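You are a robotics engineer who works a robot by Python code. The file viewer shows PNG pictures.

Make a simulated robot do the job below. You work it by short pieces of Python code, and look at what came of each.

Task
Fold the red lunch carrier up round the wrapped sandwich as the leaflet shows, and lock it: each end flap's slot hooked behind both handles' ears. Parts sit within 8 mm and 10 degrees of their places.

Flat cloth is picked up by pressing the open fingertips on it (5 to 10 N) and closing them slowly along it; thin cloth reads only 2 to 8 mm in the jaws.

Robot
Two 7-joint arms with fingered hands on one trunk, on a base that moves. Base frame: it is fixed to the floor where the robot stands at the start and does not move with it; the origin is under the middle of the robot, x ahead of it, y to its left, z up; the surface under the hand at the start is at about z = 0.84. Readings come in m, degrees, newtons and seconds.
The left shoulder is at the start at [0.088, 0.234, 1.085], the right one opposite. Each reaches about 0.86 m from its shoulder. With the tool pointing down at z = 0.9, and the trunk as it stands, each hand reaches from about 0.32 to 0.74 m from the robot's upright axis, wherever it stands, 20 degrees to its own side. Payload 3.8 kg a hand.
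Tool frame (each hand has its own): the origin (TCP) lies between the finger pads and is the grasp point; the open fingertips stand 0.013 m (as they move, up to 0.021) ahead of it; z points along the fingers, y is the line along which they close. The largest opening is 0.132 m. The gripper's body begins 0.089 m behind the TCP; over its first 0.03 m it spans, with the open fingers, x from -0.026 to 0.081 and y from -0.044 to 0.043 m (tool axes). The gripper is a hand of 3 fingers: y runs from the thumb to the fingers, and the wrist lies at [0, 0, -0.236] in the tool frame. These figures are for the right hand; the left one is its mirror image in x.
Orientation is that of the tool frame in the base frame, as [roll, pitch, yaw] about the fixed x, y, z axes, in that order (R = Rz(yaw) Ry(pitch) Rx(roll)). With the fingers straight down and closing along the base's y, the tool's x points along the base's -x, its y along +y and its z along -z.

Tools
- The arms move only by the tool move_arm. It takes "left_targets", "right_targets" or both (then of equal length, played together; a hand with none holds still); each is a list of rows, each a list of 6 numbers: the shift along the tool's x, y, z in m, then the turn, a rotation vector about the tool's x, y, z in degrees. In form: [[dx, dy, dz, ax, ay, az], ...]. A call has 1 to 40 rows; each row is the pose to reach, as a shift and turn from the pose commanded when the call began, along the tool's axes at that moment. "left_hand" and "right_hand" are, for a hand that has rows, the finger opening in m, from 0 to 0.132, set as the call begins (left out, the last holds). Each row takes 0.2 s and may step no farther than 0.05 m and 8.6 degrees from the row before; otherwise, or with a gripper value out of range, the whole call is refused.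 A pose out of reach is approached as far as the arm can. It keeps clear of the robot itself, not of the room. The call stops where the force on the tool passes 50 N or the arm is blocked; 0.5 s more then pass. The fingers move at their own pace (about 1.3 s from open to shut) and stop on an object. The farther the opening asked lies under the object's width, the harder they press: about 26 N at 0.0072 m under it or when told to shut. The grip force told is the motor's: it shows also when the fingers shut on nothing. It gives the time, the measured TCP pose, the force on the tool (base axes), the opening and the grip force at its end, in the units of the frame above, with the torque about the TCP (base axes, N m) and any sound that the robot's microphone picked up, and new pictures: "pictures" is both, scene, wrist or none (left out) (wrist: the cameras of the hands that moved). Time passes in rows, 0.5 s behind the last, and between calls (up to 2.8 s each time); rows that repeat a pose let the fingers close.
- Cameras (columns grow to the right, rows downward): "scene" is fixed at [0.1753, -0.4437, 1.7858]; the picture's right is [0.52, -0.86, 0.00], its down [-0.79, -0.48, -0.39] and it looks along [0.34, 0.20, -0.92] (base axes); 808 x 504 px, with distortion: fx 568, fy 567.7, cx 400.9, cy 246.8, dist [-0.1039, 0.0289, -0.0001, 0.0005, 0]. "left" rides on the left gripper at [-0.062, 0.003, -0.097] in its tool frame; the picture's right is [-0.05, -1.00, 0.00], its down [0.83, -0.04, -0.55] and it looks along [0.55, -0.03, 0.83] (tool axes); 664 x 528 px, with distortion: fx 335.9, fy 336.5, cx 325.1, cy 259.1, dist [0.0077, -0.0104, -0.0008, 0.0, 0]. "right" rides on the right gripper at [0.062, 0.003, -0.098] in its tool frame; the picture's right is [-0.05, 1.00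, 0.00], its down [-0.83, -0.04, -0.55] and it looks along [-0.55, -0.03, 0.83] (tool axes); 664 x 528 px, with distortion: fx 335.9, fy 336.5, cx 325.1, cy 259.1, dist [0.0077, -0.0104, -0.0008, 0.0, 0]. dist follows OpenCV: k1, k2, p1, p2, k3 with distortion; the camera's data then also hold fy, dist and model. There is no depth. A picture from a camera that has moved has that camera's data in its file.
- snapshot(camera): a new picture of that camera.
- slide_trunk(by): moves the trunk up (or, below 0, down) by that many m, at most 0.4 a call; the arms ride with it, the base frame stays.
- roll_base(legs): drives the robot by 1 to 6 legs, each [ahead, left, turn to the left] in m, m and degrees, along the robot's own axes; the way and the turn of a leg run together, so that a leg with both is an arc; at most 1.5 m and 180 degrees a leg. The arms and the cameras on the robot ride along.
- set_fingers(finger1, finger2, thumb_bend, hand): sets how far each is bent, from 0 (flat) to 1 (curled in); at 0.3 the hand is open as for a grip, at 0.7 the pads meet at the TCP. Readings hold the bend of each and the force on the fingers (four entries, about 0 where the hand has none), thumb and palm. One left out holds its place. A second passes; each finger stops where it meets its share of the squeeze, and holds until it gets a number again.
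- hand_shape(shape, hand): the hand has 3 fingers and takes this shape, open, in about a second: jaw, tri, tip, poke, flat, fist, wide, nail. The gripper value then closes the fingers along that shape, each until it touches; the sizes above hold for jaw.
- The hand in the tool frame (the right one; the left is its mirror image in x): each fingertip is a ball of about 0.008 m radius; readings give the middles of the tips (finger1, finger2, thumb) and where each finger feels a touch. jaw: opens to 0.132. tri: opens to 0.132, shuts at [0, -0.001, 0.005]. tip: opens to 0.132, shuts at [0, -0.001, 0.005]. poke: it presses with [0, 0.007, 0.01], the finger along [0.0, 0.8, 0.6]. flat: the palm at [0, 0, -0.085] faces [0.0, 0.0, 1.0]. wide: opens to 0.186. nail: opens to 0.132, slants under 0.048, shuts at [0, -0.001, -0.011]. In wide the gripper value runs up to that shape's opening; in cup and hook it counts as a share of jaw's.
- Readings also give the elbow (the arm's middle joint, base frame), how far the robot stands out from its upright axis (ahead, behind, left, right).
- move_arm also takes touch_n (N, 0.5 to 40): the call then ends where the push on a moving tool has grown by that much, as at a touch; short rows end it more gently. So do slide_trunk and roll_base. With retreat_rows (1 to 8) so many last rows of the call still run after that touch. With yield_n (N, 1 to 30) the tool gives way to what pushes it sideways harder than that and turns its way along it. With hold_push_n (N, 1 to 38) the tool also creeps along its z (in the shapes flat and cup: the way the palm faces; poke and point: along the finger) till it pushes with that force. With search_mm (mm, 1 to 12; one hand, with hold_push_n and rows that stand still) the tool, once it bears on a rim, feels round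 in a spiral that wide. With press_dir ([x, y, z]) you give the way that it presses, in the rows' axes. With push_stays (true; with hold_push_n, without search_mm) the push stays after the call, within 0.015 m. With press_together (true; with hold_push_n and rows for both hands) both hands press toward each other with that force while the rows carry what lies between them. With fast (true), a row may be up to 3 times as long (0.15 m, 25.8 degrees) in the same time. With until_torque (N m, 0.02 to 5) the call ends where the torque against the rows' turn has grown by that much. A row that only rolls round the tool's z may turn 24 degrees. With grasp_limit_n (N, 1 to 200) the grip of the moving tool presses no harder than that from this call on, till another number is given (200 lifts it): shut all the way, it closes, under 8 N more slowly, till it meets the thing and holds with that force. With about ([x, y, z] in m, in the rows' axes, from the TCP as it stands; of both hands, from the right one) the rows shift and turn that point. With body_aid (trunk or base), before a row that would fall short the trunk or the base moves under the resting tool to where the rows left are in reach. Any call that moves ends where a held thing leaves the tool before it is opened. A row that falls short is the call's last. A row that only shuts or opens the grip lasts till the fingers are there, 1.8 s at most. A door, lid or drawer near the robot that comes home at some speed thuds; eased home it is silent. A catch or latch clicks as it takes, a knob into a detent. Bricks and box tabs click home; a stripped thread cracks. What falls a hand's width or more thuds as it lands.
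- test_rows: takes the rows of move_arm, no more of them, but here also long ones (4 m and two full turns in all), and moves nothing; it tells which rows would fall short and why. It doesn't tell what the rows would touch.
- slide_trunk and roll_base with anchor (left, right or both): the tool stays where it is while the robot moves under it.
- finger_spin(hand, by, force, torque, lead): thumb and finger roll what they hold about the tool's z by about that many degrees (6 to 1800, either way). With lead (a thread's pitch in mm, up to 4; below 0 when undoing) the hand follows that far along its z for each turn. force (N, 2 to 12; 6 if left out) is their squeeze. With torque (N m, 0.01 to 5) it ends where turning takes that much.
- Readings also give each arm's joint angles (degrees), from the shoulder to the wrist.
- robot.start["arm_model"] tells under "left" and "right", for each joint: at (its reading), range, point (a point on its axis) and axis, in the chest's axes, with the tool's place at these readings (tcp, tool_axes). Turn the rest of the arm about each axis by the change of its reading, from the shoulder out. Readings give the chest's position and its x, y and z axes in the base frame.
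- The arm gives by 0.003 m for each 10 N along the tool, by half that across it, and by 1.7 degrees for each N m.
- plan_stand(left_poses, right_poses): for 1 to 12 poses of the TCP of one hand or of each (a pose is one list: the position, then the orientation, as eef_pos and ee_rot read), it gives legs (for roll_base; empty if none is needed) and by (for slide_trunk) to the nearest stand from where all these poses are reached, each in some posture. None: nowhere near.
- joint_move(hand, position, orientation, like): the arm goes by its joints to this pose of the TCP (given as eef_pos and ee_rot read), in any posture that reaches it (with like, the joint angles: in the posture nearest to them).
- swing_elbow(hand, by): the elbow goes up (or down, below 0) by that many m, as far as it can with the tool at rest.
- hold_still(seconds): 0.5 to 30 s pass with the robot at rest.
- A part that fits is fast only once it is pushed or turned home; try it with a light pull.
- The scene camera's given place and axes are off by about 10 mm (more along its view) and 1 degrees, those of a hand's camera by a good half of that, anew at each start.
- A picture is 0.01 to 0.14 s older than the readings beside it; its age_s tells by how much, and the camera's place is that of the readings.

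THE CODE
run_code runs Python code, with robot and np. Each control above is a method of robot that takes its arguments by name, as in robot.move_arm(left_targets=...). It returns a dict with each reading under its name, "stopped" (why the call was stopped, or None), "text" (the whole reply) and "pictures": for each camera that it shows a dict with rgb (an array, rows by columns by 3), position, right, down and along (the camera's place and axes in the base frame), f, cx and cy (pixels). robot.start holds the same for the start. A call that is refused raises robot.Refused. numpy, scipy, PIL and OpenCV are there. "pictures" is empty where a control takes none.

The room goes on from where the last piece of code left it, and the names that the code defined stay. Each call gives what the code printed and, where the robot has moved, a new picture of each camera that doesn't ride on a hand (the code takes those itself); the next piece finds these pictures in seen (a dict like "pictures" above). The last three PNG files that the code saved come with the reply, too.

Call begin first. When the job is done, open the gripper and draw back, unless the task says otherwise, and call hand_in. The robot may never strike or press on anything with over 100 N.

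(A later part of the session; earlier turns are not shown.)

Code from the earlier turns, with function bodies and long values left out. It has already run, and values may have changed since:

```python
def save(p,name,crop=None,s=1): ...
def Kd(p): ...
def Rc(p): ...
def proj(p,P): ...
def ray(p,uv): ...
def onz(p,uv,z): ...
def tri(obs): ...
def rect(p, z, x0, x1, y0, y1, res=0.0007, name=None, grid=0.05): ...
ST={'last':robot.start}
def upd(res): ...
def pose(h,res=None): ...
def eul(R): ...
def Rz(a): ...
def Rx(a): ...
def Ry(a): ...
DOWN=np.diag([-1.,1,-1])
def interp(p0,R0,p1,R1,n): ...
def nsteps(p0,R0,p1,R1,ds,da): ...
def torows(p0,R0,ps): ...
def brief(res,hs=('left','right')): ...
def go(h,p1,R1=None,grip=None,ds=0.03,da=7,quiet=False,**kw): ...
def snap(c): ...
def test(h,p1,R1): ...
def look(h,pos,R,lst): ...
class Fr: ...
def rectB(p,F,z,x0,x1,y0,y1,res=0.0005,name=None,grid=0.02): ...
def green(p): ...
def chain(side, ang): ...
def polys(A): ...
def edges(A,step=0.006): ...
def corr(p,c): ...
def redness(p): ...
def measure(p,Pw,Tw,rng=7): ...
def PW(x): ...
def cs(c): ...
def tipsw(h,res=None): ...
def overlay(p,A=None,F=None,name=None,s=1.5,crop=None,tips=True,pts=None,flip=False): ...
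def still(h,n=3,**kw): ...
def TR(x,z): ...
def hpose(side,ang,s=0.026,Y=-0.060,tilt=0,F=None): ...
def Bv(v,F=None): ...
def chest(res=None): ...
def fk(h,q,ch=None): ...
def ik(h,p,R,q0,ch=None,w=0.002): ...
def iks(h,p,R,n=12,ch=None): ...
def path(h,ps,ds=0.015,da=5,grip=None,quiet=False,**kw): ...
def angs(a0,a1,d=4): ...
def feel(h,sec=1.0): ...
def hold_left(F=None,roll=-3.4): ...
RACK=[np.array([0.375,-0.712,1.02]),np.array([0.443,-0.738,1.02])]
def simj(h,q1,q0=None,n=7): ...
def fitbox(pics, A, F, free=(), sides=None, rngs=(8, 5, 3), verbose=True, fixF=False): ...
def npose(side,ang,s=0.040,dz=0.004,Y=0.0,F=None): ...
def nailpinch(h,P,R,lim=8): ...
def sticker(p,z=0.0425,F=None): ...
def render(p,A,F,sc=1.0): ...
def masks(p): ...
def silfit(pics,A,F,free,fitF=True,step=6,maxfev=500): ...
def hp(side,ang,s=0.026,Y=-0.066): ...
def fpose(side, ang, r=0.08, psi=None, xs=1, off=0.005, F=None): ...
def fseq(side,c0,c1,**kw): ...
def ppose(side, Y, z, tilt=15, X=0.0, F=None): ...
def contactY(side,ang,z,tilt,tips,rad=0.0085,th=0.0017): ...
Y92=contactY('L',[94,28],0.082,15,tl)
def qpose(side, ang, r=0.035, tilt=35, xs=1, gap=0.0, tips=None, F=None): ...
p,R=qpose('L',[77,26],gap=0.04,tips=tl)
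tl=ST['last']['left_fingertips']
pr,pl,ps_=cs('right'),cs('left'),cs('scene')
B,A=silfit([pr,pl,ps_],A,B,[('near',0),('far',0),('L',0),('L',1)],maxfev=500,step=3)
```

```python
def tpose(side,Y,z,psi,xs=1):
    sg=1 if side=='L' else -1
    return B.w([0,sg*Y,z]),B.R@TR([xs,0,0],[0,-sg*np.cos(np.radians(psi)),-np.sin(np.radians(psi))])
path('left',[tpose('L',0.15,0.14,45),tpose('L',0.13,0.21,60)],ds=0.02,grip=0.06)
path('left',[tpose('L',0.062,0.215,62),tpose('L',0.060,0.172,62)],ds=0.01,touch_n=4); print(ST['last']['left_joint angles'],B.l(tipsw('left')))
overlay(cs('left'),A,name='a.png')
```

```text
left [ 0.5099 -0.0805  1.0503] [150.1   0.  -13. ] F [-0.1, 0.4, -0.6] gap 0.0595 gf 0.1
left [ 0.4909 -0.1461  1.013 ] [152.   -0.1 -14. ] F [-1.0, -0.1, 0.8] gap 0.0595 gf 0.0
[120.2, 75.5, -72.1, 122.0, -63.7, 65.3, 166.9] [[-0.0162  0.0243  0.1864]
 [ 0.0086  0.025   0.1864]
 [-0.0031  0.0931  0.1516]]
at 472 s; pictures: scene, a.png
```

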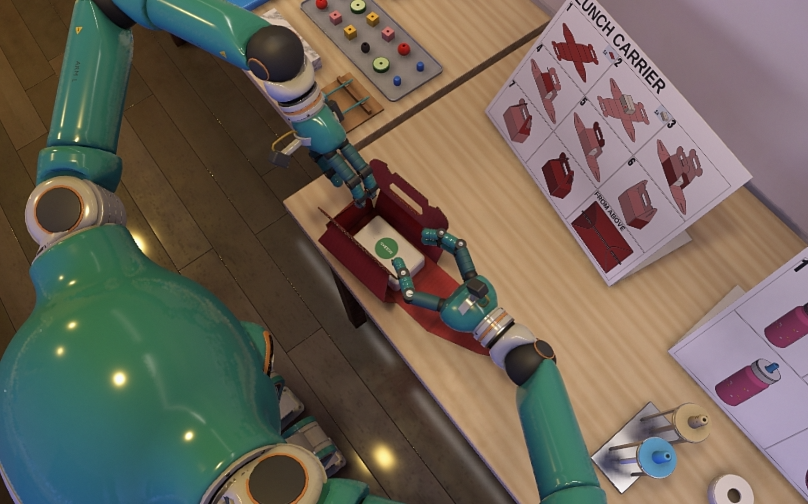

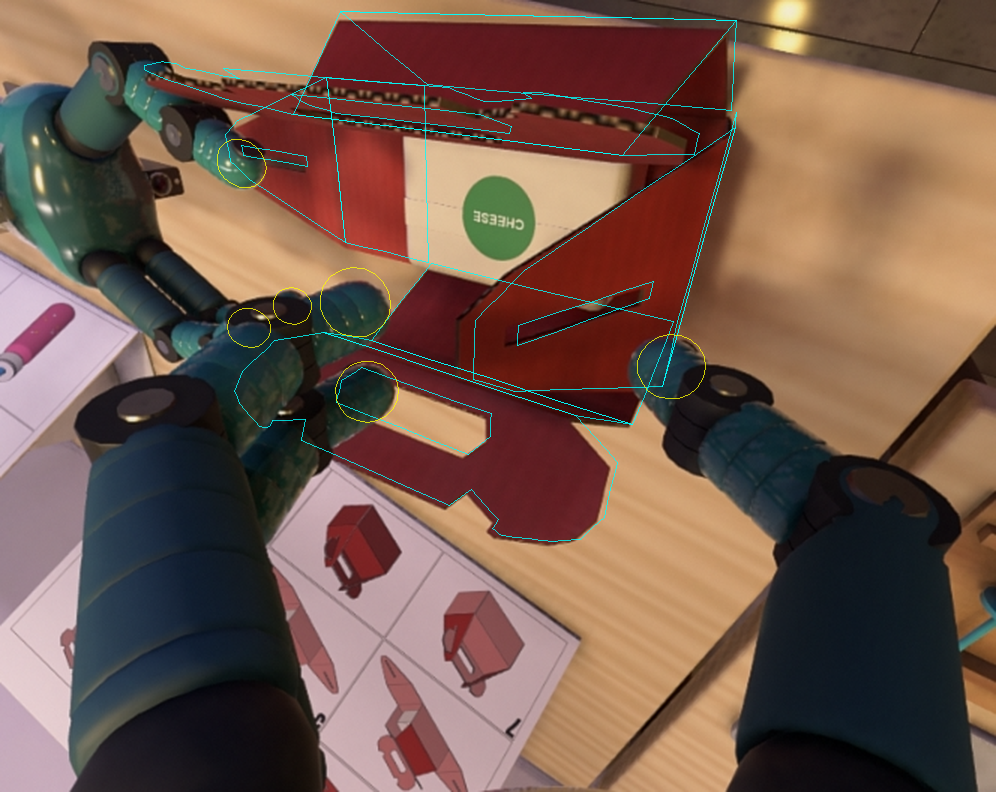

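```python
r=path('left',[tpose('L',0.060,0.135,60),tpose('L',0.10,0.137,60),tpose('L',0.16,0.135,58)],ds=0.008,touch_n=4)
r=path('left',[tpose('L',0.095,0.137,60)],ds=0.005)
r=path('left',[tpose('L',0.095,0.23,58)],ds=0.015)
upd(robot.hold_still(seconds=1))
A['L']=[76,20]
pr,pl,ps_=cs('right'),cs('left'),cs('scene')
B,A=silfit([pr,pl,ps_],A,B,[('near',0),('far',0),('L',0),('L',1)],maxfev=500,step=3)
print(sticker(pr,0.045)[0],sticker(ps_,0.045)[0],sticker(pl,0.045)[0])
overlay(pl,A,name='a.png')
```

```text
left [ 0.5185 -0.0487  0.974 ] [148.    0.2 -13.3] F [0.3, 0.1, -1.2] gap 0.0595 gf 0.0
left [ 0.5022 -0.1161  0.9773] [150.    0.  -13.5] F [-0.8, -0.7, -0.7] gap 0.0595 gf 0.1
left [ 0.5016 -0.1114  1.0698] [148.2   0.1 -13.2] F [-0.2, -0.7, -0.6] gap 0.0595 gf 0.1
cost 40167->37667 [ 0.4801 -0.206 ] -13.39 shift [ 0.3714 -0.0802  0.    ] {'far': [66.9, 55, -57], 'near': [66.9, 58, -53], 'L': [70.0, 25.5], 'R': [0, 0]}
[-2.   -7.25] [-2.25 -9.25] [ 0.  -9.5]
at 484 s; pictures: scene, a.png
```

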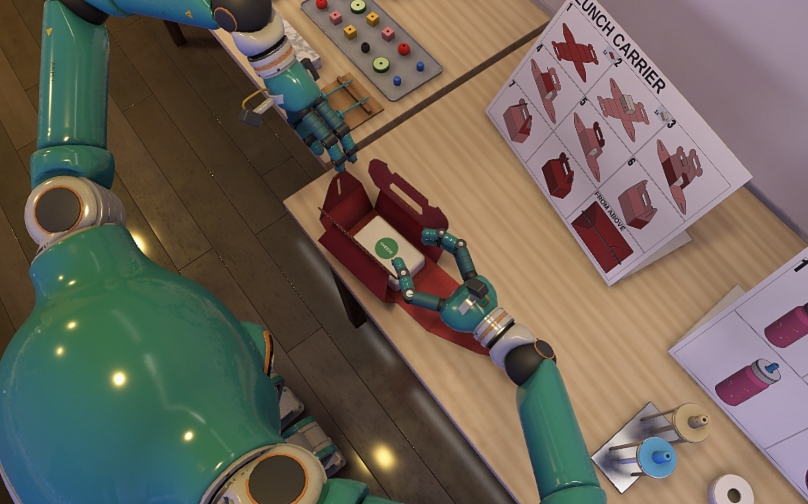

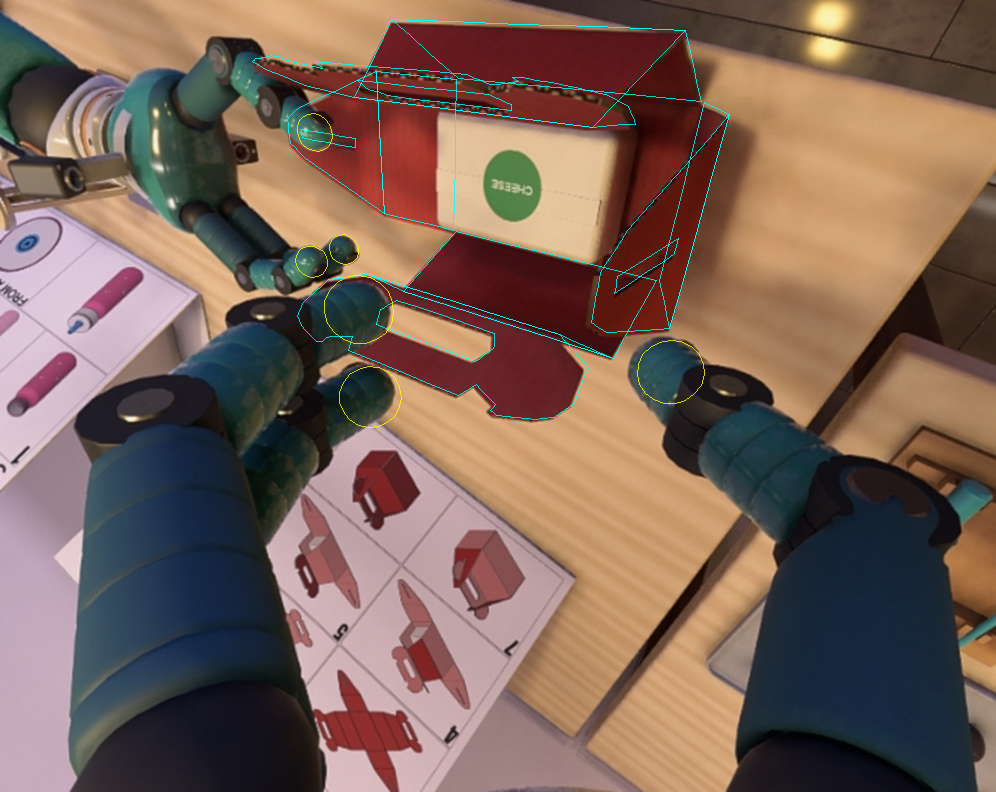

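```python
go('left',*tpose('L',0.17,0.24,55))
still('right',4,right_hand=0.025,grasp_limit_n=4)
still('right',5,right_hand=0.0)
p0,R0_=pose('right'); go('right',p0+Bv([0,-0.04,0.0]),R0_,ds=0.006)
go('right',B.w([0,-0.14,0.25]),R0_)
Rd=Rz(B.a+90)@DOWN
pm=B.w([0.0,-0.20,0.22])
q,e,m=ik('right',pm,Rd,np.array([119,40,-90,80,-76,82,46.])); print(ST['last']['right_joint angles'],np.round(q),e,m); simj('right',q); qm=q
q,e,m=ik('right',B.w([0.0,-0.238,0.0]),Rd,q); print(np.round(q),m); simj('right',q,q,1)
```

```text
left [ 0.5196 -0.0396  1.0797] [144.5  -0.4 -13.6] F [0.3, -0.3, 0.3] gap 0.0597 gf 0.2
right [ 0.4645 -0.2782  0.977 ] [ 90.  -89.9 164.3] F [0.2, -0.3, 0.3] gap 0.0241 gf 0.2
right [ 0.4645 -0.2783  0.977 ] [-89.8 -90.  -15.7] F [-0.3, 0.2, -0.1] gap 0.0 gf 4.1
right [ 0.4534 -0.3164  0.9785] [100.2 -89.9 154.3] F [-0.1, -0.2, -0.1] gap 0.0 gf 4.4
right [ 0.4494 -0.3407  1.0897] [144.1 -89.9 110.3] F [-0.3, -0.3, 0.1] gap 0.0 gf 3.4
[101.3, 98.0, -84.7, 114.4, -161.3, -55.0, -19.0] [135.  78. -82. 110. -62.  97.  59.] 0.0001281498435034282 17.668653749598732
tcp [ 0.0006 -0.1378  0.2489] wrist [-0.008  -0.374   0.2493] elbow [-0.262  -0.5125  0.3254] rack 0.158
tcp [ 0.1079 -0.1337  0.2908] wrist [ 0.0064 -0.3469  0.2803] elbow [-0.2427 -0.5044  0.3311] rack 0.186
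tcp [ 0.1828 -0.152   0.2984] wrist [ 0.016  -0.3186  0.3136] elbow [-0.2246 -0.4943  0.3401] rack 0.214
tcp [ 0.2097 -0.1706  0.2723] wrist [ 0.0203 -0.2896  0.3486] elbow [-0.2082 -0.4824  0.3522] rack 0.241
tcp [ 0.1813 -0.1792  0.2326] wrist [ 0.0192 -0.2599  0.3845] elbow [-0.1941 -0.4688  0.3673] rack 0.265
tcp [ 0.1039 -0.1841  0.2076] wrist [ 0.0125 -0.23    0.4207] elbow [-0.1827 -0.4536  0.3848] rack 0.286
tcp [ 0.   -0.2   0.22] wrist [ 0.0001 -0.2     0.4563] elbow [-0.1746 -0.4371  0.4045] rack 0.304
[105.  80. -84. 121. -87.  77.  59.] 23.455180960260464
tcp [ 0.    -0.238 -0.   ] wrist [ 0.0001 -0.238   0.2363] elbow [-0.1728 -0.4723  0.3043] rack 0.206
at 491 s; pictures: scene
```

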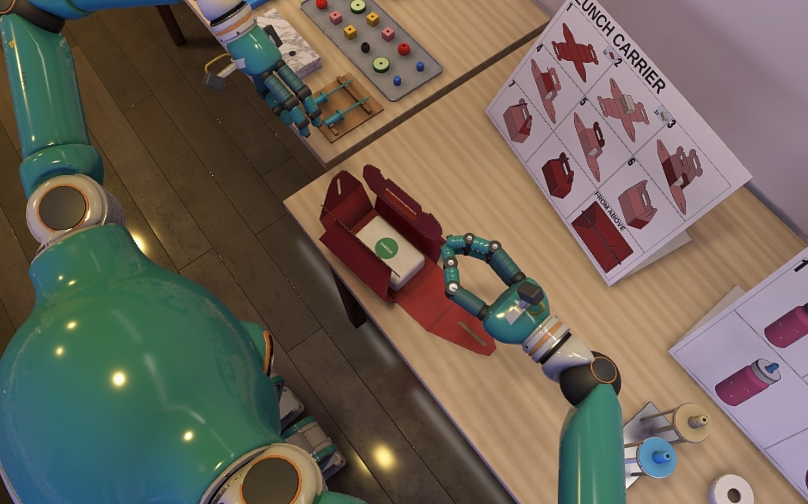

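```python
res=upd(robot.joint_move(hand='right',position=list(pm),orientation=eul(Rd),like=list(qm))); brief(res); print(res['right_joint angles'])
res=upd(robot.hand_shape(shape='nail',hand='right'))
go('right',B.w([0,-0.238,0.07]),Rd,grip=0.046,grasp_limit_n=5)
still('right',4); upd(robot.hold_still(seconds=0.5)); print(ST['last']['right_fingertips'])
A['near']=[70,58,-53];A['far']=[74,55,-57]
pr,pl,ps_=cs('right'),cs('left'),cs('scene')
B,A=silfit([pr,pl,ps_],A,B,[('near',0),('far',0),('L',0),('L',1)],maxfev=500,step=3)
overlay(pr,A,name='a.png')
```

```text
left [ 0.5202 -0.0404  1.0783] [144.7  -0.3 -13.7] F [0.2, 0.3, -0.2] gap 0.0597 gf 0.0
right [ 0.4336 -0.401   1.0585] [-180.     0.  -103.6] F [0.1, -0.1, -0.9] gap 0.0 gf 3.7
[133.9, 77.8, -79.9, 110.1, -62.5, 98.1, 59.5]
right [ 0.425  -0.4367  0.9096] [-180.     0.  -103.5] F [0.1, -0.1, -0.9] gap 0.0532 gf 0.0
right [ 0.4253 -0.4378  0.9115] [-180.     0.  -103.5] F [-0.2, 0.5, 0.4] gap 0.0474 gf 0.0
[[0.0123, 0.0308, -0.0106], [-0.0122, 0.0311, -0.0118], [-0.0002, -0.0319, -0.0111]]
cost 32525->28806 [ 0.4819 -0.2083] -12.88 shift [ 2.2213 -1.8307  0.    ] {'far': [73.6, 55, -57], 'near': [68.9, 58, -53], 'L': [69.7, 25.2], 'R': [0, 0]}
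at 500 s; pictures: scene, a.png
```

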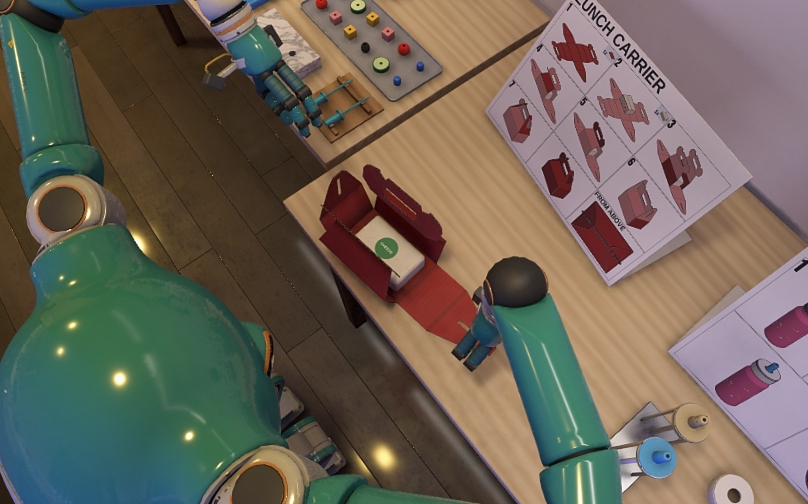

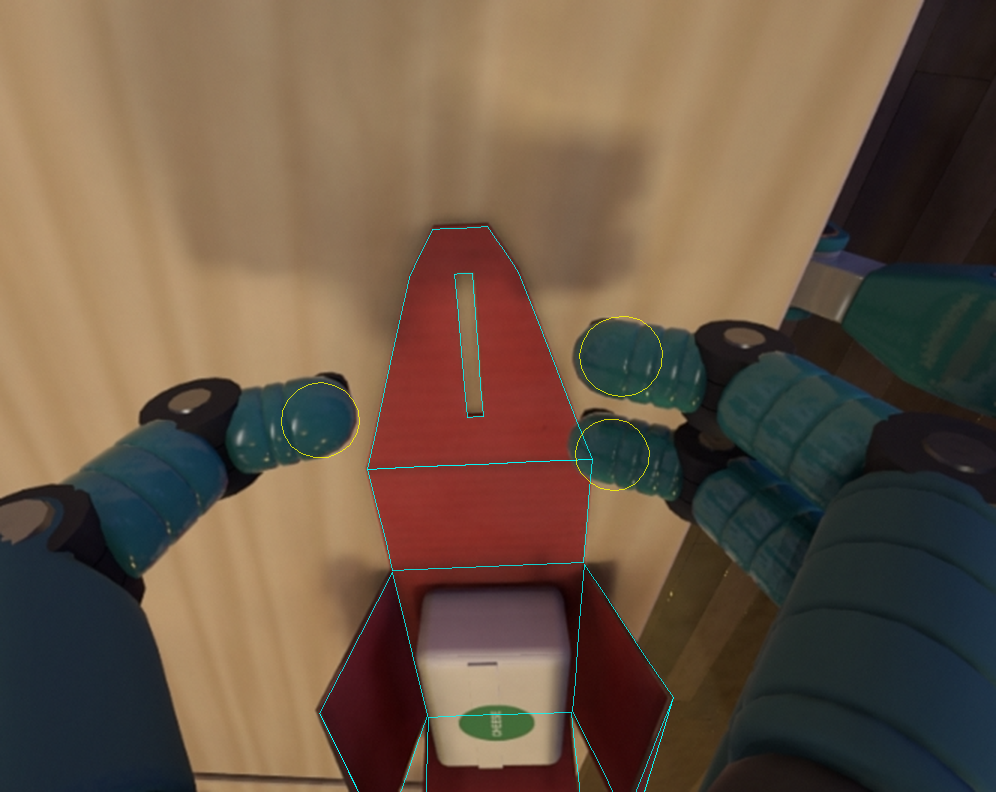

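```python
Rd=Rz(B.a+90)@DOWN
go('right',B.w([-0.002,-0.234,0.03]),Rd,ds=0.015,quiet=True)
go('right',B.w([-0.002,-0.234,0.004]),Rd,ds=0.005,quiet=True)
res=still('right',10,hold_push_n=3); print(B.l(tipsw('right')),res['right_finger forces'])
overlay(cs('right'),A,name='a.png',s=3,crop=(150,130,500,400),tips=False)
res=still('right',10,hold_push_n=3,right_hand=0.0,grasp_limit_n=5)
print(B.l(tipsw('right')),res['right_finger forces'],B.l(res['right_eef_pos']))
overlay(cs('right'),A,name='b.png',s=3,crop=(150,130,500,400),tips=False)
```

```text
right [ 0.4266 -0.4352  0.837 ] [ 180.     0.  -102.9] F [-0.7, 0.0, 4.4] gap 0.0476 gf 0.0
[[-0.0341 -0.2458  0.0076]
 [-0.0344 -0.2213  0.0088]
 [ 0.0282 -0.2333  0.0097]] [2.2, 1.9, 0.0, 0.0, 0.1, 0.1]
right [ 0.4269 -0.4351  0.8371] [-179.9   -0.2 -102.8] F [1.0, -0.7, 2.3] gap 0.031 gf 4.8
[[-0.0208 -0.2444  0.0082]
 [-0.0304 -0.2213  0.0085]
 [ 0.0248 -0.2338  0.0095]] [3.6, 5.9, 0.0, 0.1, 9.0, 0.1] [-0.003  -0.2334 -0.0029]
at 507 s; pictures: scene, a.png, b.png
```

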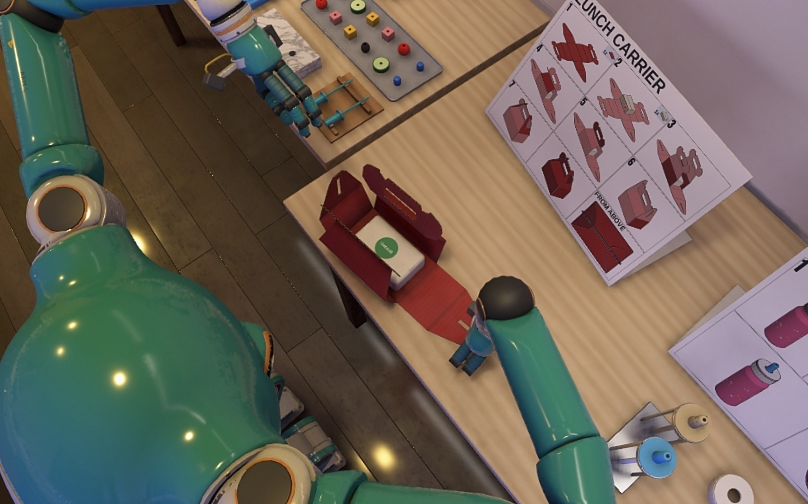

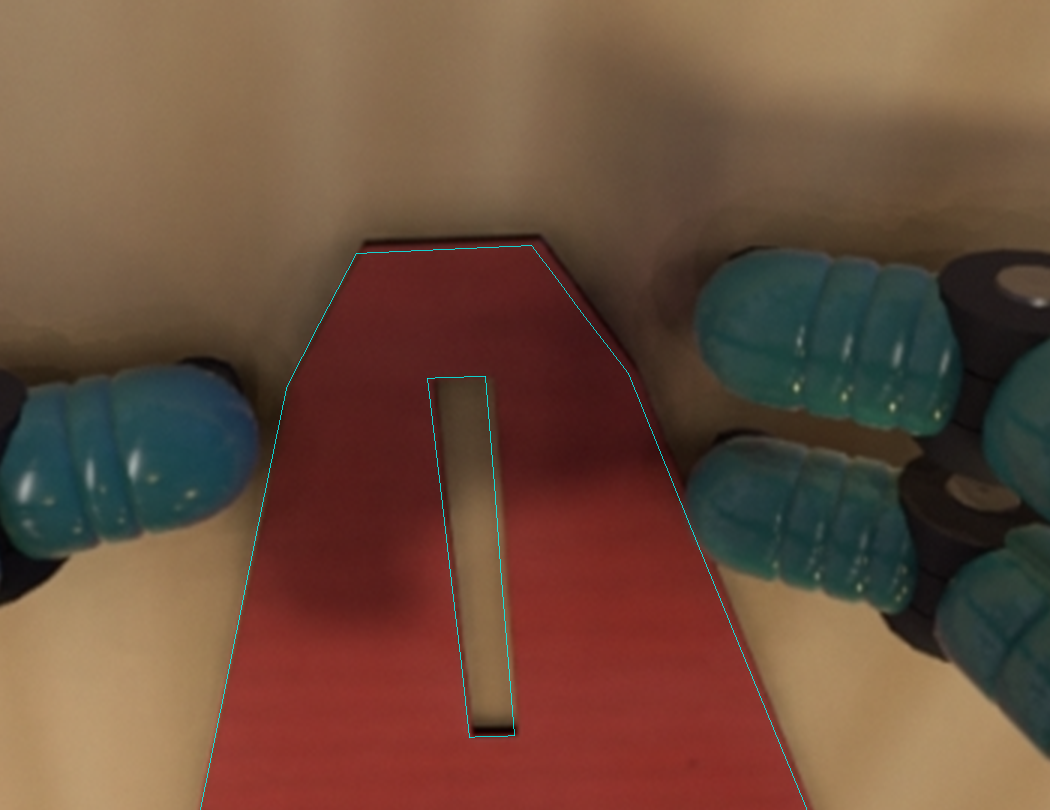

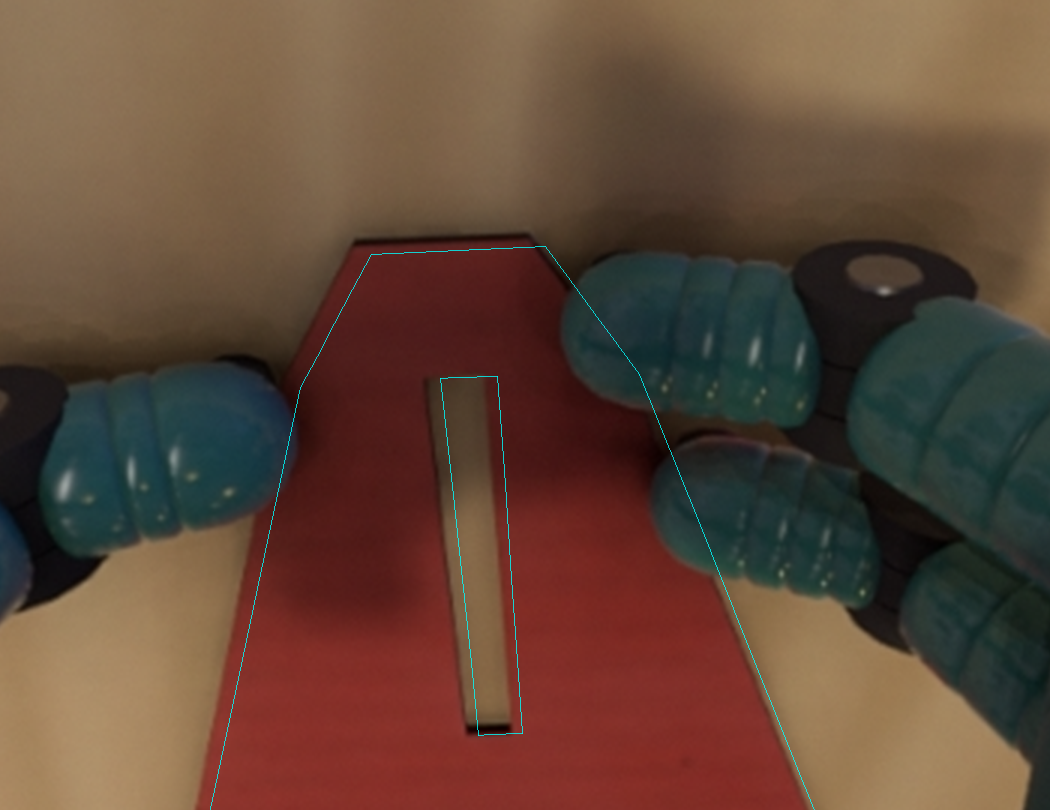

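```python
p00,R00=pose('right'); ch0=chain('R',[0,0])[1]
def carry(side,ang,p00=p00,R00=R00,ang0=(0,0)):
    pa,da,t=chain(side,list(ang0))[-1]; pb,db,_=chain(side,list(ang))[-1]
    Ma=np.c_[da,t,np.cross(da,t)];Mb=np.c_[db,t,np.cross(db,t)]; Q=Mb@Ma.T
    return B.w(pb+Q@(B.l(p00)-pa)),B.R@Q@B.R.T@R00
cur=[0,0]
for nxt in ([8,4],[22,10],[36,7],[48,-2]):
    r=path('right',[carry('R',a) for a in angs(cur,nxt,1.5)],ds=0.006); cur=nxt; r2=feel('right',0.5)
    if r['stopped'] or r2['right_finger_gap']<0.02:break
A['R']=cur
overlay(cs('right'),A,name='a.png');overlay(cs('left'),A,name='b.png'); print(r2['right_joint angles'])
```

```text
right [ 0.4271 -0.4333  0.8641] [ 179.9  -11.7 -103.1] F [0.9, 1.1, -0.1] gap 0.0303 gf 2.8
  feel right F(box) [-0.57  0.69 -0.4 ] M [-0.047 -0.021 -0.04 ] [3.3, 4.6, 0.0, 0.0, 7.0, 0.1] tcp [-0.003  -0.2317  0.0244]
right [ 0.4301 -0.4186  0.9066] [ 179.9  -32.4 -102.6] F [0.1, 0.4, 0.3] gap 0.0301 gf 3.3
  feel right F(box) [1.01 0.95 0.3 ] M [0.014 0.075 0.   ] [4.2, 4.8, 0.0, 0.1, 9.9, 0.1] tcp [-0.0028 -0.2183  0.0681]
right [ 0.4334 -0.4035  0.9343] [-179.5  -43.3 -102.8] F [-0.8, -0.8, -0.4] gap 0.0301 gf 4.8
  feel right F(box) [-0.28  0.76  0.1 ] M [ 0.002  0.082 -0.04 ] [4.2, 5.3, 0.0, 0.0, 8.9, 0.0] tcp [-0.0037 -0.201   0.0946]
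right [ 0.4377 -0.392   0.9514] [ 179.6  -46.2 -102.9] F [0.8, -1.0, -1.6] gap 0.0295 gf 5.0
  feel right F(box) [ 0.02 -0.1  -0.1 ] M [-0.04   0.083  0.   ] [3.9, 5.9, 0.1, 0.1, 10.5, 0.0] tcp [-0.0021 -0.1889  0.1114]
[145.8, 41.6, -116.0, 109.9, -72.9, 100.4, 78.3]
at 519 s; pictures: scene, a.png, b.png
```

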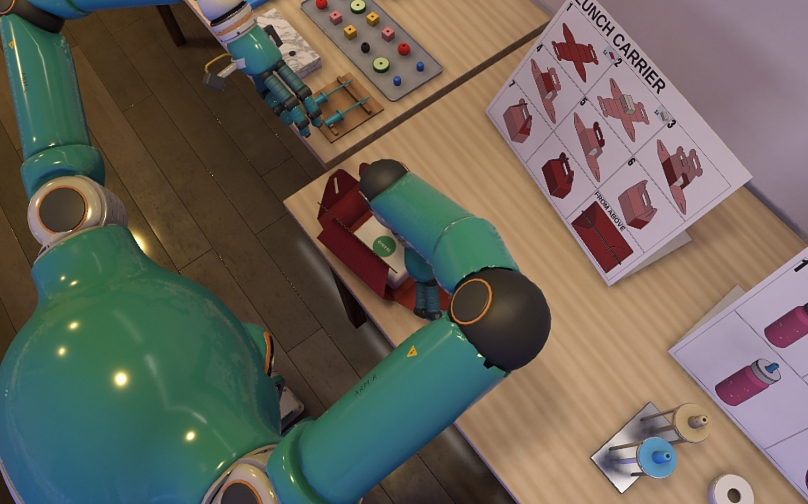

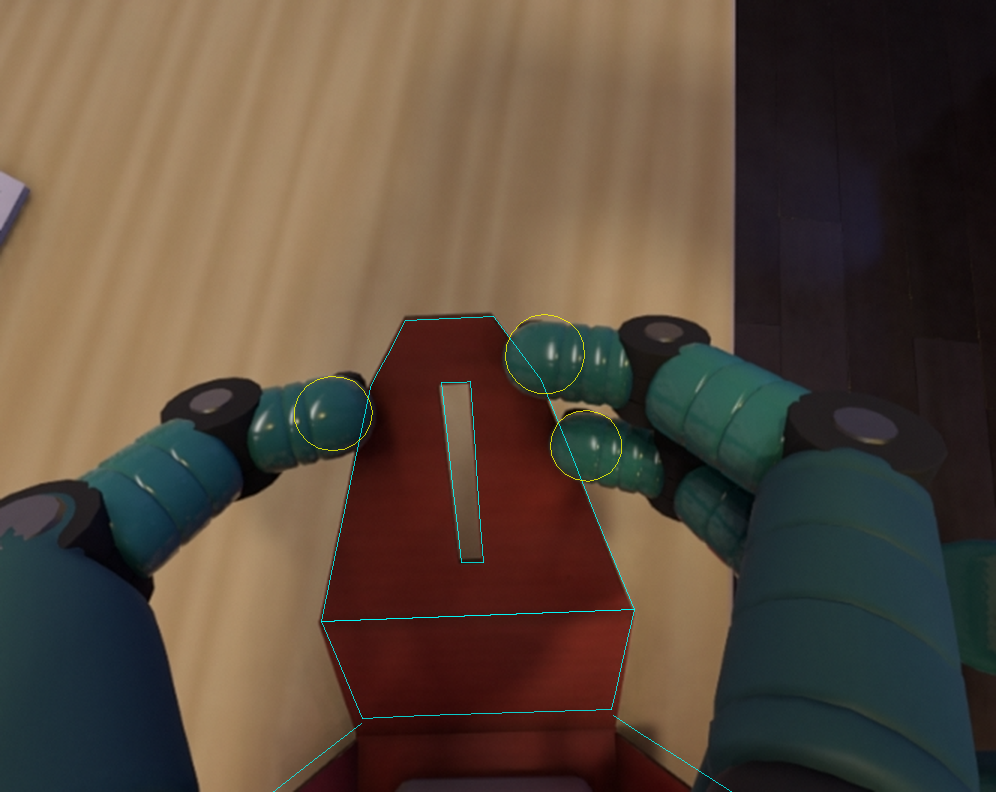

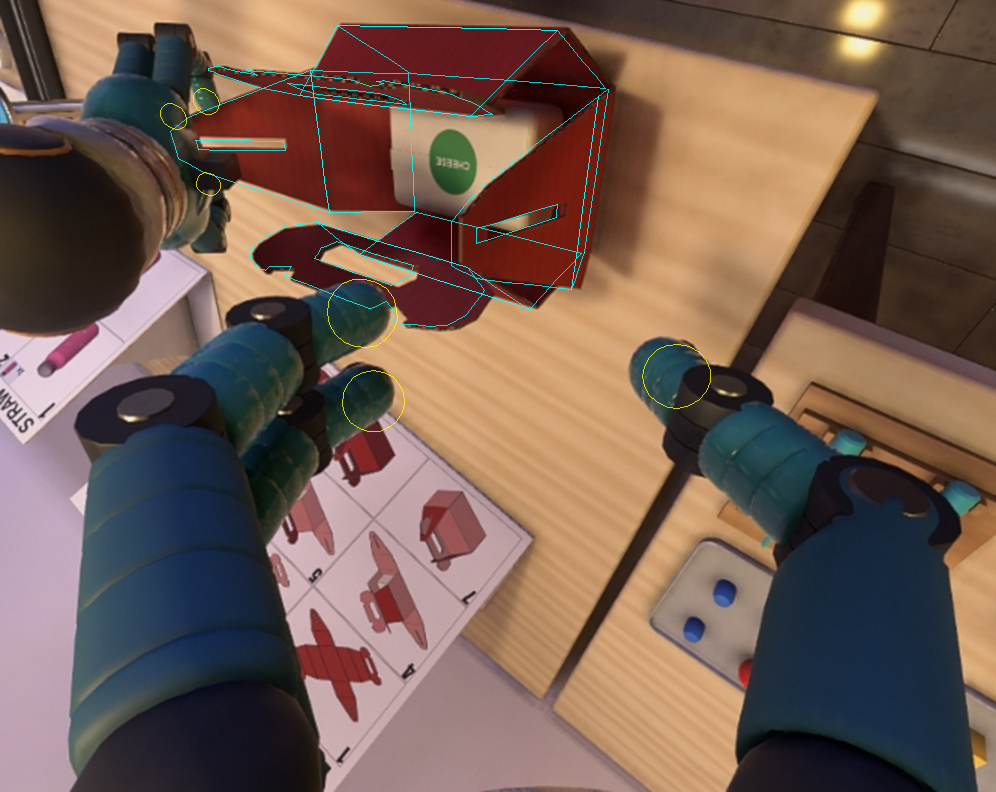

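```python
r=path('right',[carry('R',a) for a in angs(cur,[25,2],2)],ds=0.006)
still('right',4,right_hand=0.047)
p0,R0_=pose('right'); go('right',p0-R0_[:,2]*0.06,R0_,ds=0.01)
upd(robot.hand_shape(shape='jaw',hand='right'))
A['R']=[22,0]
pr,pl,ps_=cs('right'),cs('left'),cs('scene')
B,A=silfit([pr,pl,ps_],A,B,[('near',0),('far',0),('R',0),('R',1)],maxfev=600,step=4)
print(sticker(pl,0.045)[0])
overlay(pr,A,name='a.png')
q=np.array(ST['last']['right_joint angles'])
for xs in(1,-1):
    q1=q
    for a,ps in (([22,0],50),([36,24],68),([28,56],78),([60,26],72)):
        q1,e,m=ik('right',*fpose('R',a,psi=ps,xs=xs),q1); print(xs,a,np.round(q1),round(e,3),round(m)); simj('right',q1,q1,1)
```

```text
right [ 0.4289 -0.4209  0.9058] [-179.8  -27.2 -102.7] F [-0.3, 0.1, 1.0] gap 0.0295 gf 5.2
right [ 0.429  -0.4209  0.9059] [-179.7  -27.3 -102.7] F [-1.1, -0.2, 0.8] gap 0.048 gf 0.1
right [ 0.4357 -0.3961  0.96  ] [-179.6  -27.2 -102.6] F [0.7, 0.5, 0.9] gap 0.048 gf 0.1
cost 31368->29723 [ 0.4816 -0.2057] -12.64 shift [-0.8164  2.4019  0.    ] {'far': [73.7, 55, -57], 'near': [68.9, 58, -53], 'L': [69.7, 25.2], 'R': [18.8, -2.3]}
[-3.   -7.75]
1 [22, 0] [ 77.  93. -56. 111. -49.  62. -68.] 0.0 33
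tcp [ 0.     -0.2226  0.0613] wrist [-0.     -0.3745  0.2423] elbow [-0.2612 -0.5143  0.2832] rack 0.148
1 [36, 24] [107.  86. -69. 117. -63.  74. -40.] 0.0 27
tcp [ 0.     -0.1792  0.1167] wrist [-0.     -0.2677  0.3358] elbow [-0.2067 -0.4836  0.3252] rack 0.233
1 [28, 56] [117.  77. -76. 118. -69.  79. -29.] 0.0 26
tcp [ 0.     -0.152   0.1192] wrist [-0.     -0.2011  0.3504] elbow [-0.1652 -0.4503  0.3446] rack 0.245
1 [60, 26] [117.  76. -72. 116. -64.  77. -28.] 0.0 28
tcp [ 0.     -0.1229  0.1471] wrist [-0.     -0.1959  0.3719] elbow [-0.1611 -0.4465  0.346 ] rack 0.246
-1 [22, 0] [ 87.  95. -68. 111. -46.  60. 109.] 0.0 33
tcp [ 0.     -0.2226  0.0613] wrist [ 0.0001 -0.3745  0.2423] elbow [-0.2593 -0.5115  0.3006] rack 0.149
-1 [36, 24] [114.  87. -79. 117. -61.  71. 138.] 0.0 27
tcp [ 0.     -0.1792  0.1167] wrist [ 0.0001 -0.2678  0.3357] elbow [-0.2097 -0.4808  0.342 ] rack 0.240
-1 [28, 56] [124.  78. -85. 118. -66.  75. 150.] 0.0 22
tcp [ 0.     -0.152   0.1192] wrist [ 0.0001 -0.2012  0.3504] elbow [-0.1699 -0.4469  0.364 ] rack 0.260
-1 [60, 26] [126.  77. -83. 117. -61.  73. 149.] 0.0 23
tcp [ 0.     -0.1229  0.1471] wrist [ 0.0001 -0.196   0.3718] elbow [-0.1687 -0.4429  0.3712] rack 0.267
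at 526 s; pictures: scene, a.png
```

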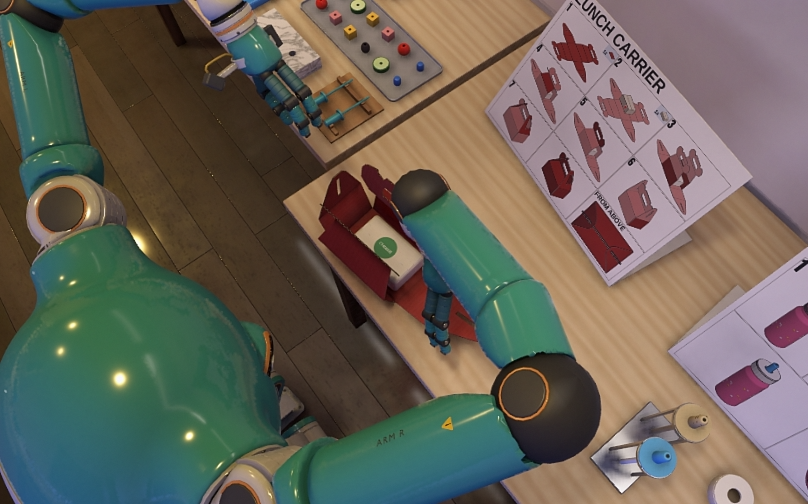

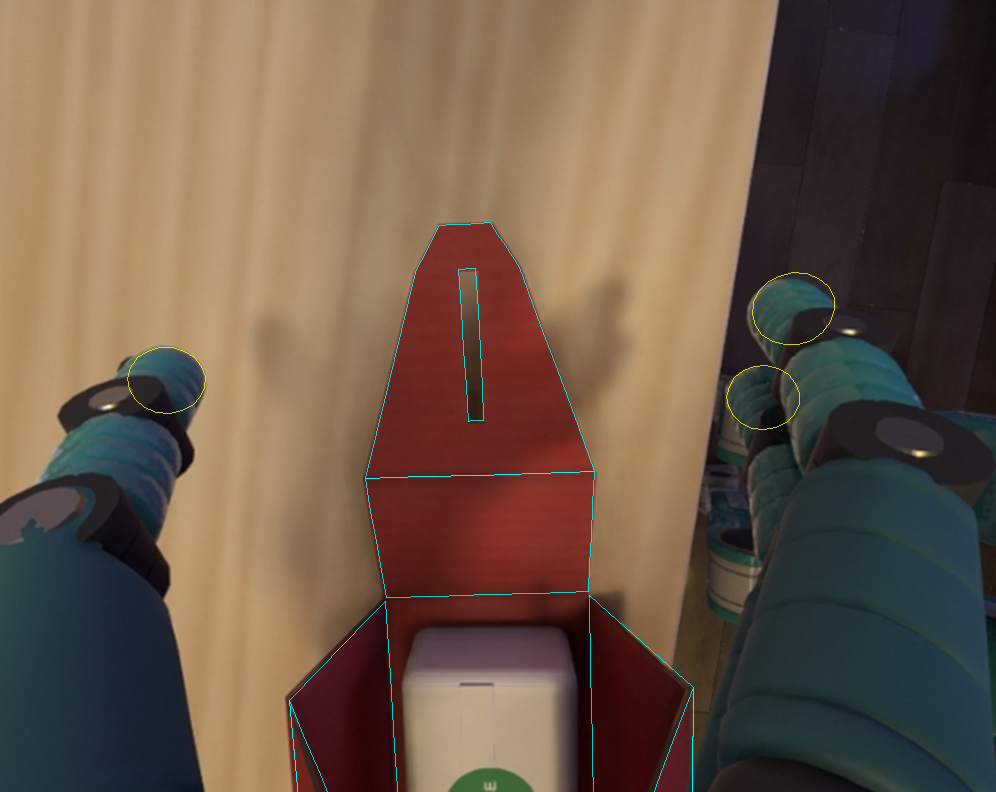

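```python
print(B.l(RACK))
pg,Rg=fpose('R',[18.8,-2.3],psi=46,xs=-1)
p0,R0_=pose('right')
go('right',B.w([-0.02,-0.21,0.17]),Rz(B.a+90)@DOWN,grip=0.04)
path('right',[(pg+Bv([-0.065,0,0.08]),Rg),(pg+Bv([-0.065,0,0.002]),Rg)],ds=0.02,da=7); print(ST['last']['right_joint angles'],B.l(ST['last']['right_elbow']))
go('right',pg+Bv([0,0,0.002]),Rg,ds=0.008,touch_n=4)
overlay(cs('right'),A,name='a.png')
res=still('right',8,right_hand=0.0,grasp_limit_n=10); print(res['right_finger forces'],B.l(tipsw('right')))
overlay(cs('right'),A,name='b.png')
```

```text
[[ 0.0068 -0.5173  0.18  ]
 [ 0.0788 -0.5278  0.18  ]]
right [ 0.4172 -0.4038  1.0092] [ 179.6    0.3 -102.8] F [0.2, -0.2, 0.5] gap 0.0672 gf 0.0
right [ 0.3683 -0.4133  0.8932] [136.1  -0.1 167.7] F [-0.5, -0.3, 0.1] gap 0.0395 gf 0.1
[124.1, 105.3, -117.0, 122.0, -36.7, 50.4, 95.1] [-0.3079 -0.5148  0.3445]
right [ 0.4315 -0.4288  0.8926] [136.2  -0.1 167.2] F [-0.7, 0.4, 0.8] gap 0.0395 gf 0.0
right [ 0.4313 -0.4287  0.8926] [136.    0.  167.2] F [0.4, 1.0, 0.1] gap 0.0 gf 9.6
[2.6, 7.2, 0.0, 0.1, 9.3, 0.0] [[-0.0119 -0.2204  0.0543]
 [ 0.0116 -0.219   0.0526]
 [ 0.0001 -0.2325  0.0431]]
at 537 s; pictures: scene, a.png, b.png
```

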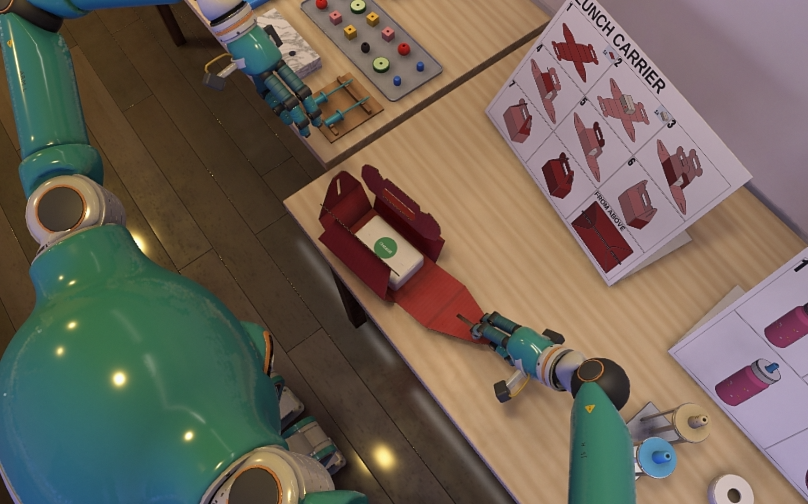

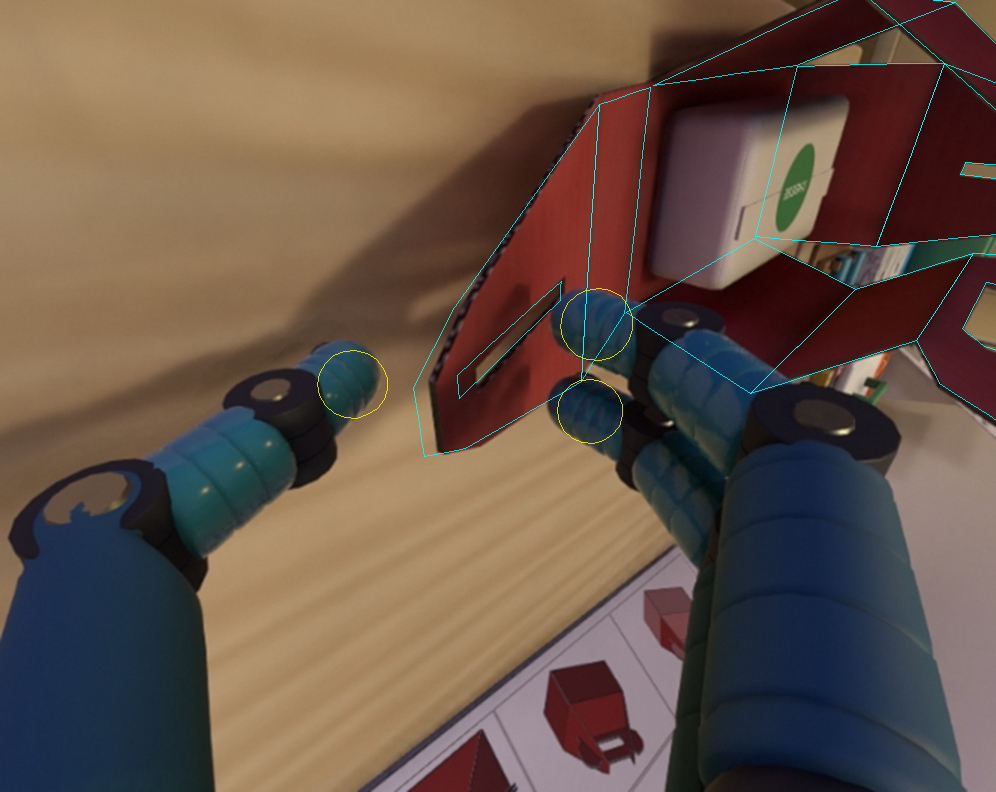

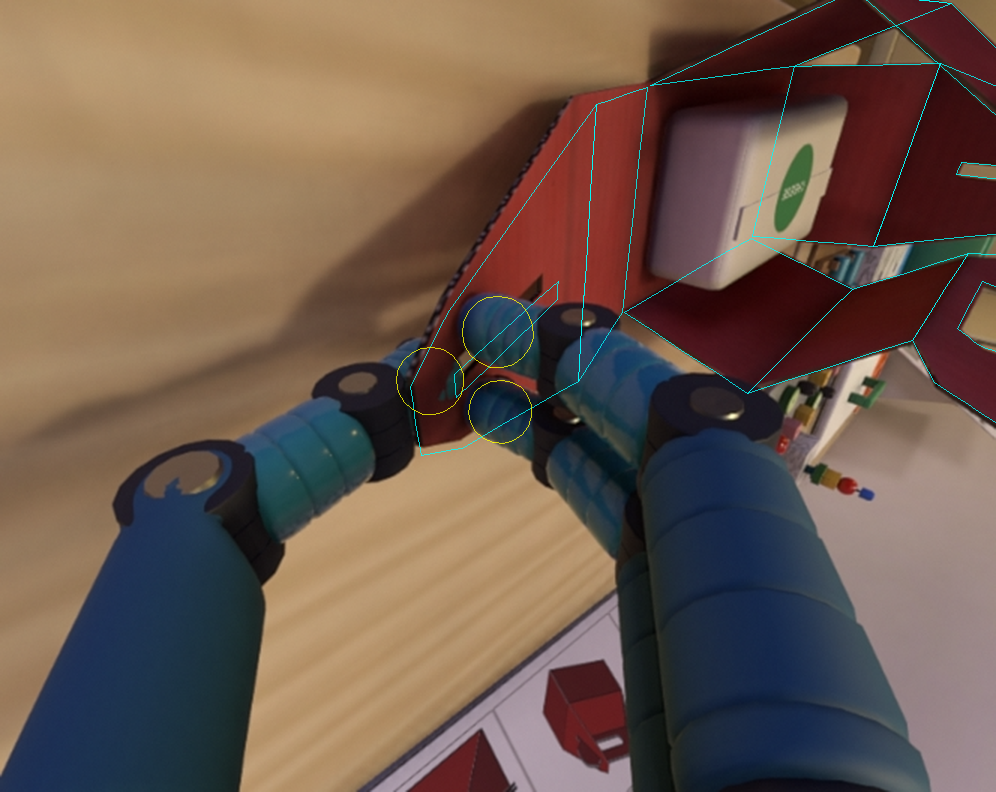

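```python
cur=np.array([14,8,46.])
for nxt in ([32,18,62],[46,30,78],[42,56,88]):
    r=path('right',fseq('R',cur,nxt,xs=-1,r=0.081),ds=0.01,touch_n=7); cur=np.array(nxt,float); feel('right',0.5)
    if r['stopped']:break
A['R']=list(cur[:2])
pr,pl,ps_=cs('right'),cs('left'),cs('scene')
B,A=silfit([pr,pl,ps_],A,B,[('R',0),('R',1)],maxfev=400,step=4)
print(sticker(pl,0.045)[0],ST['last']['right_joint angles'])
overlay(pr,A,name='a.png')
```

```text
right [ 0.4398 -0.3959  0.9432] [151.8   0.3 167.3] F [-0.5, 0.3, -0.1] gap 0.0 gf 10.0
  feel right F(box) [-0.36  0.23  0.1 ] M [ 0.085 -0.012  0.02 ] [3.1, 5.4, 0.1, 0.1, 7.7, 0.1] tcp [ 0.0008 -0.1945  0.1034]
right [ 0.4474 -0.3526  0.9742] [167.9   0.1 167.3] F [0.1, -0.4, 0.8] gap 0.0 gf 10.1
  feel right F(box) [ 0.22 -0.98  0.2 ] M [0.051 0.001 0.   ] [3.6, 4.6, 0.1, 0.1, 7.5, 0.0] tcp [-0.0013 -0.1507  0.1343]
right [ 0.4548 -0.3233  0.9756] [178.4  -0.1 167.6] F [-0.8, -1.0, 0.1] gap 0.0 gf 10.2
  feel right F(box) [0.13 0.34 0.6 ] M [0.037 0.019 0.04 ] [3.3, 4.0, 0.0, 0.0, 7.3, 0.0] tcp [-0.0004 -0.1209  0.1356]
cost 40401->39641 [ 0.4814 -0.2054] -13.6 shift [-0.2587  0.2653  0.    ] {'far': [73.7, 55, -57], 'near': [68.9, 58, -53], 'L': [69.7, 25.2], 'R': [42.4, 53.4]}
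[-2.   -8.75] [155.0, 63.0, -117.9, 114.3, -55.9, 66.7, 149.9]
at 547 s; pictures: scene, a.png
```

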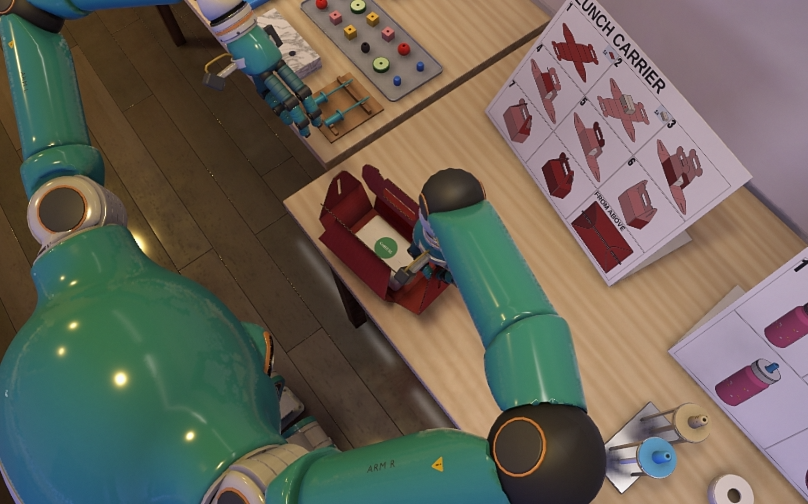

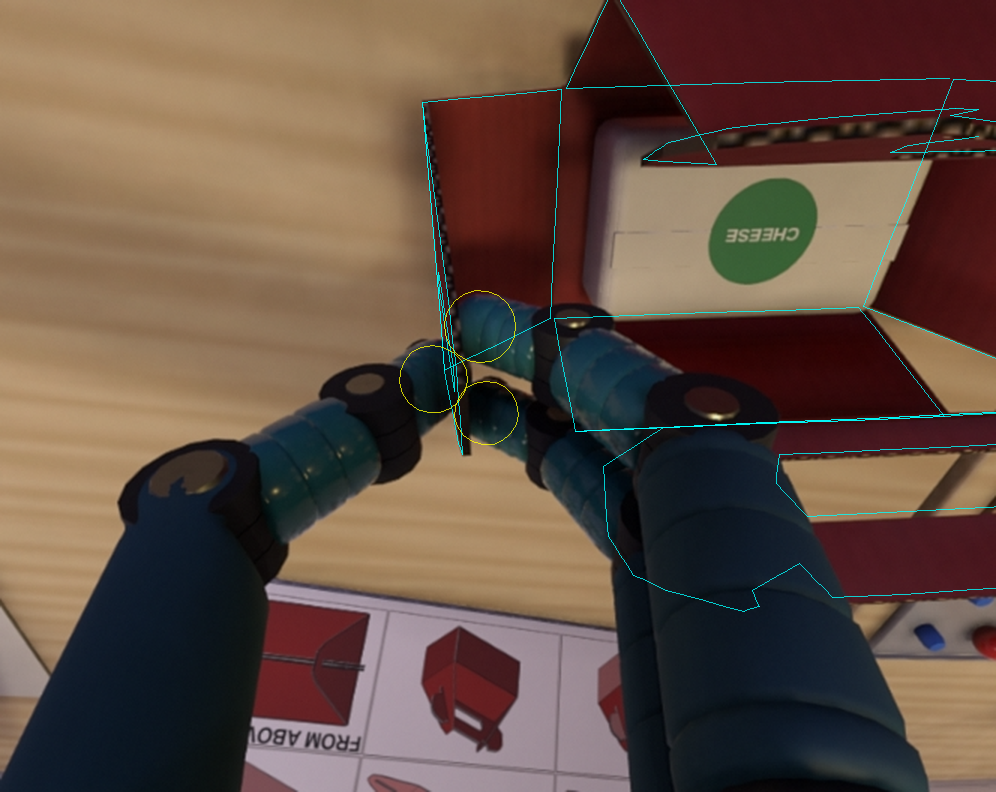

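```python
for nxt in ([42,59,88],[56,42,84],[72,27,80],[46,27,68]):
    r=path('right',fseq('R',cur,nxt,xs=-1,r=0.081),ds=0.01,touch_n=7); cur=np.array(nxt,float)
    if r['stopped']:break
if not r['stopped']:
    still('right',4,right_hand=0.04)
    p0,R0_=pose('right'); go('right',p0-R0_[:,2]*0.05,R0_,ds=0.012)
    upd(robot.hold_still(seconds=1))
A['R']=[44,25]
pr,pl,ps_=cs('right'),cs('left'),cs('scene')
B,A=silfit([pr,pl,ps_],A,B,[('R',0),('R',1),('near',0),('near',1),('near',2)],maxfev=700,step=4)
print(sticker(pl,0.045)[0],sticker(pr,0.045)[0])
overlay(pr,A,name='a.png')
Rdl=Rz(B.a+90)@DOWN
p0,R0_=pose('left')
print(robot.test_rows(left_targets=torows(p0,R0_,[(B.w([0,0.06,0.24]),Rdl),(B.w([0,0.025,0.145]),Rdl)]))['text'])
```

```text
right [ 0.4552 -0.3202  0.9729] [177.7  -0.1 166.2] F [0.1, 0.3, 1.0] gap 0.0 gf 7.1
right [ 0.4547 -0.3109  0.9847] [174.4   0.1 166.4] F [-0.1, -0.7, -1.0] gap 0.0 gf 7.3
right [ 0.461  -0.2941  0.9952] [169.8  -0.1 166.5] F [-1.2, -0.9, -0.3] gap 0.0 gf 10.5
right [ 0.4446 -0.3554  0.9731] [158.1   0.  166.4] F [-0.5, 0.2, -0.3] gap 0.0 gf 10.1
right [ 0.4448 -0.3553  0.9733] [158.2   0.  166.4] F [0.0, -0.5, 0.1] gap 0.0402 gf 0.0
right [ 0.4395 -0.374   1.0212] [158.2   0.  166.4] F [-0.2, 0.1, -0.7] gap 0.0402 gf 0.1
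cost 64387->42513 [ 0.4811 -0.2174] -15.91 shift [  2.4587 -11.6822   0.    ] {'far': [73.7, 55, -57], 'near': [68.6, 66.1, -36.6], 'L': [69.7, 25.2], 'R': [34.1, 33.6]}
[-1.   -8.25] [-2.75 -9.5 ]
every row is in reach
left fingertips at the last pose, as now bent (base frame): [[0.454, -0.172, 0.981], [0.447, -0.195, 0.981], [0.525, -0.205, 0.982]]
at 559 s; pictures: scene, a.png
```

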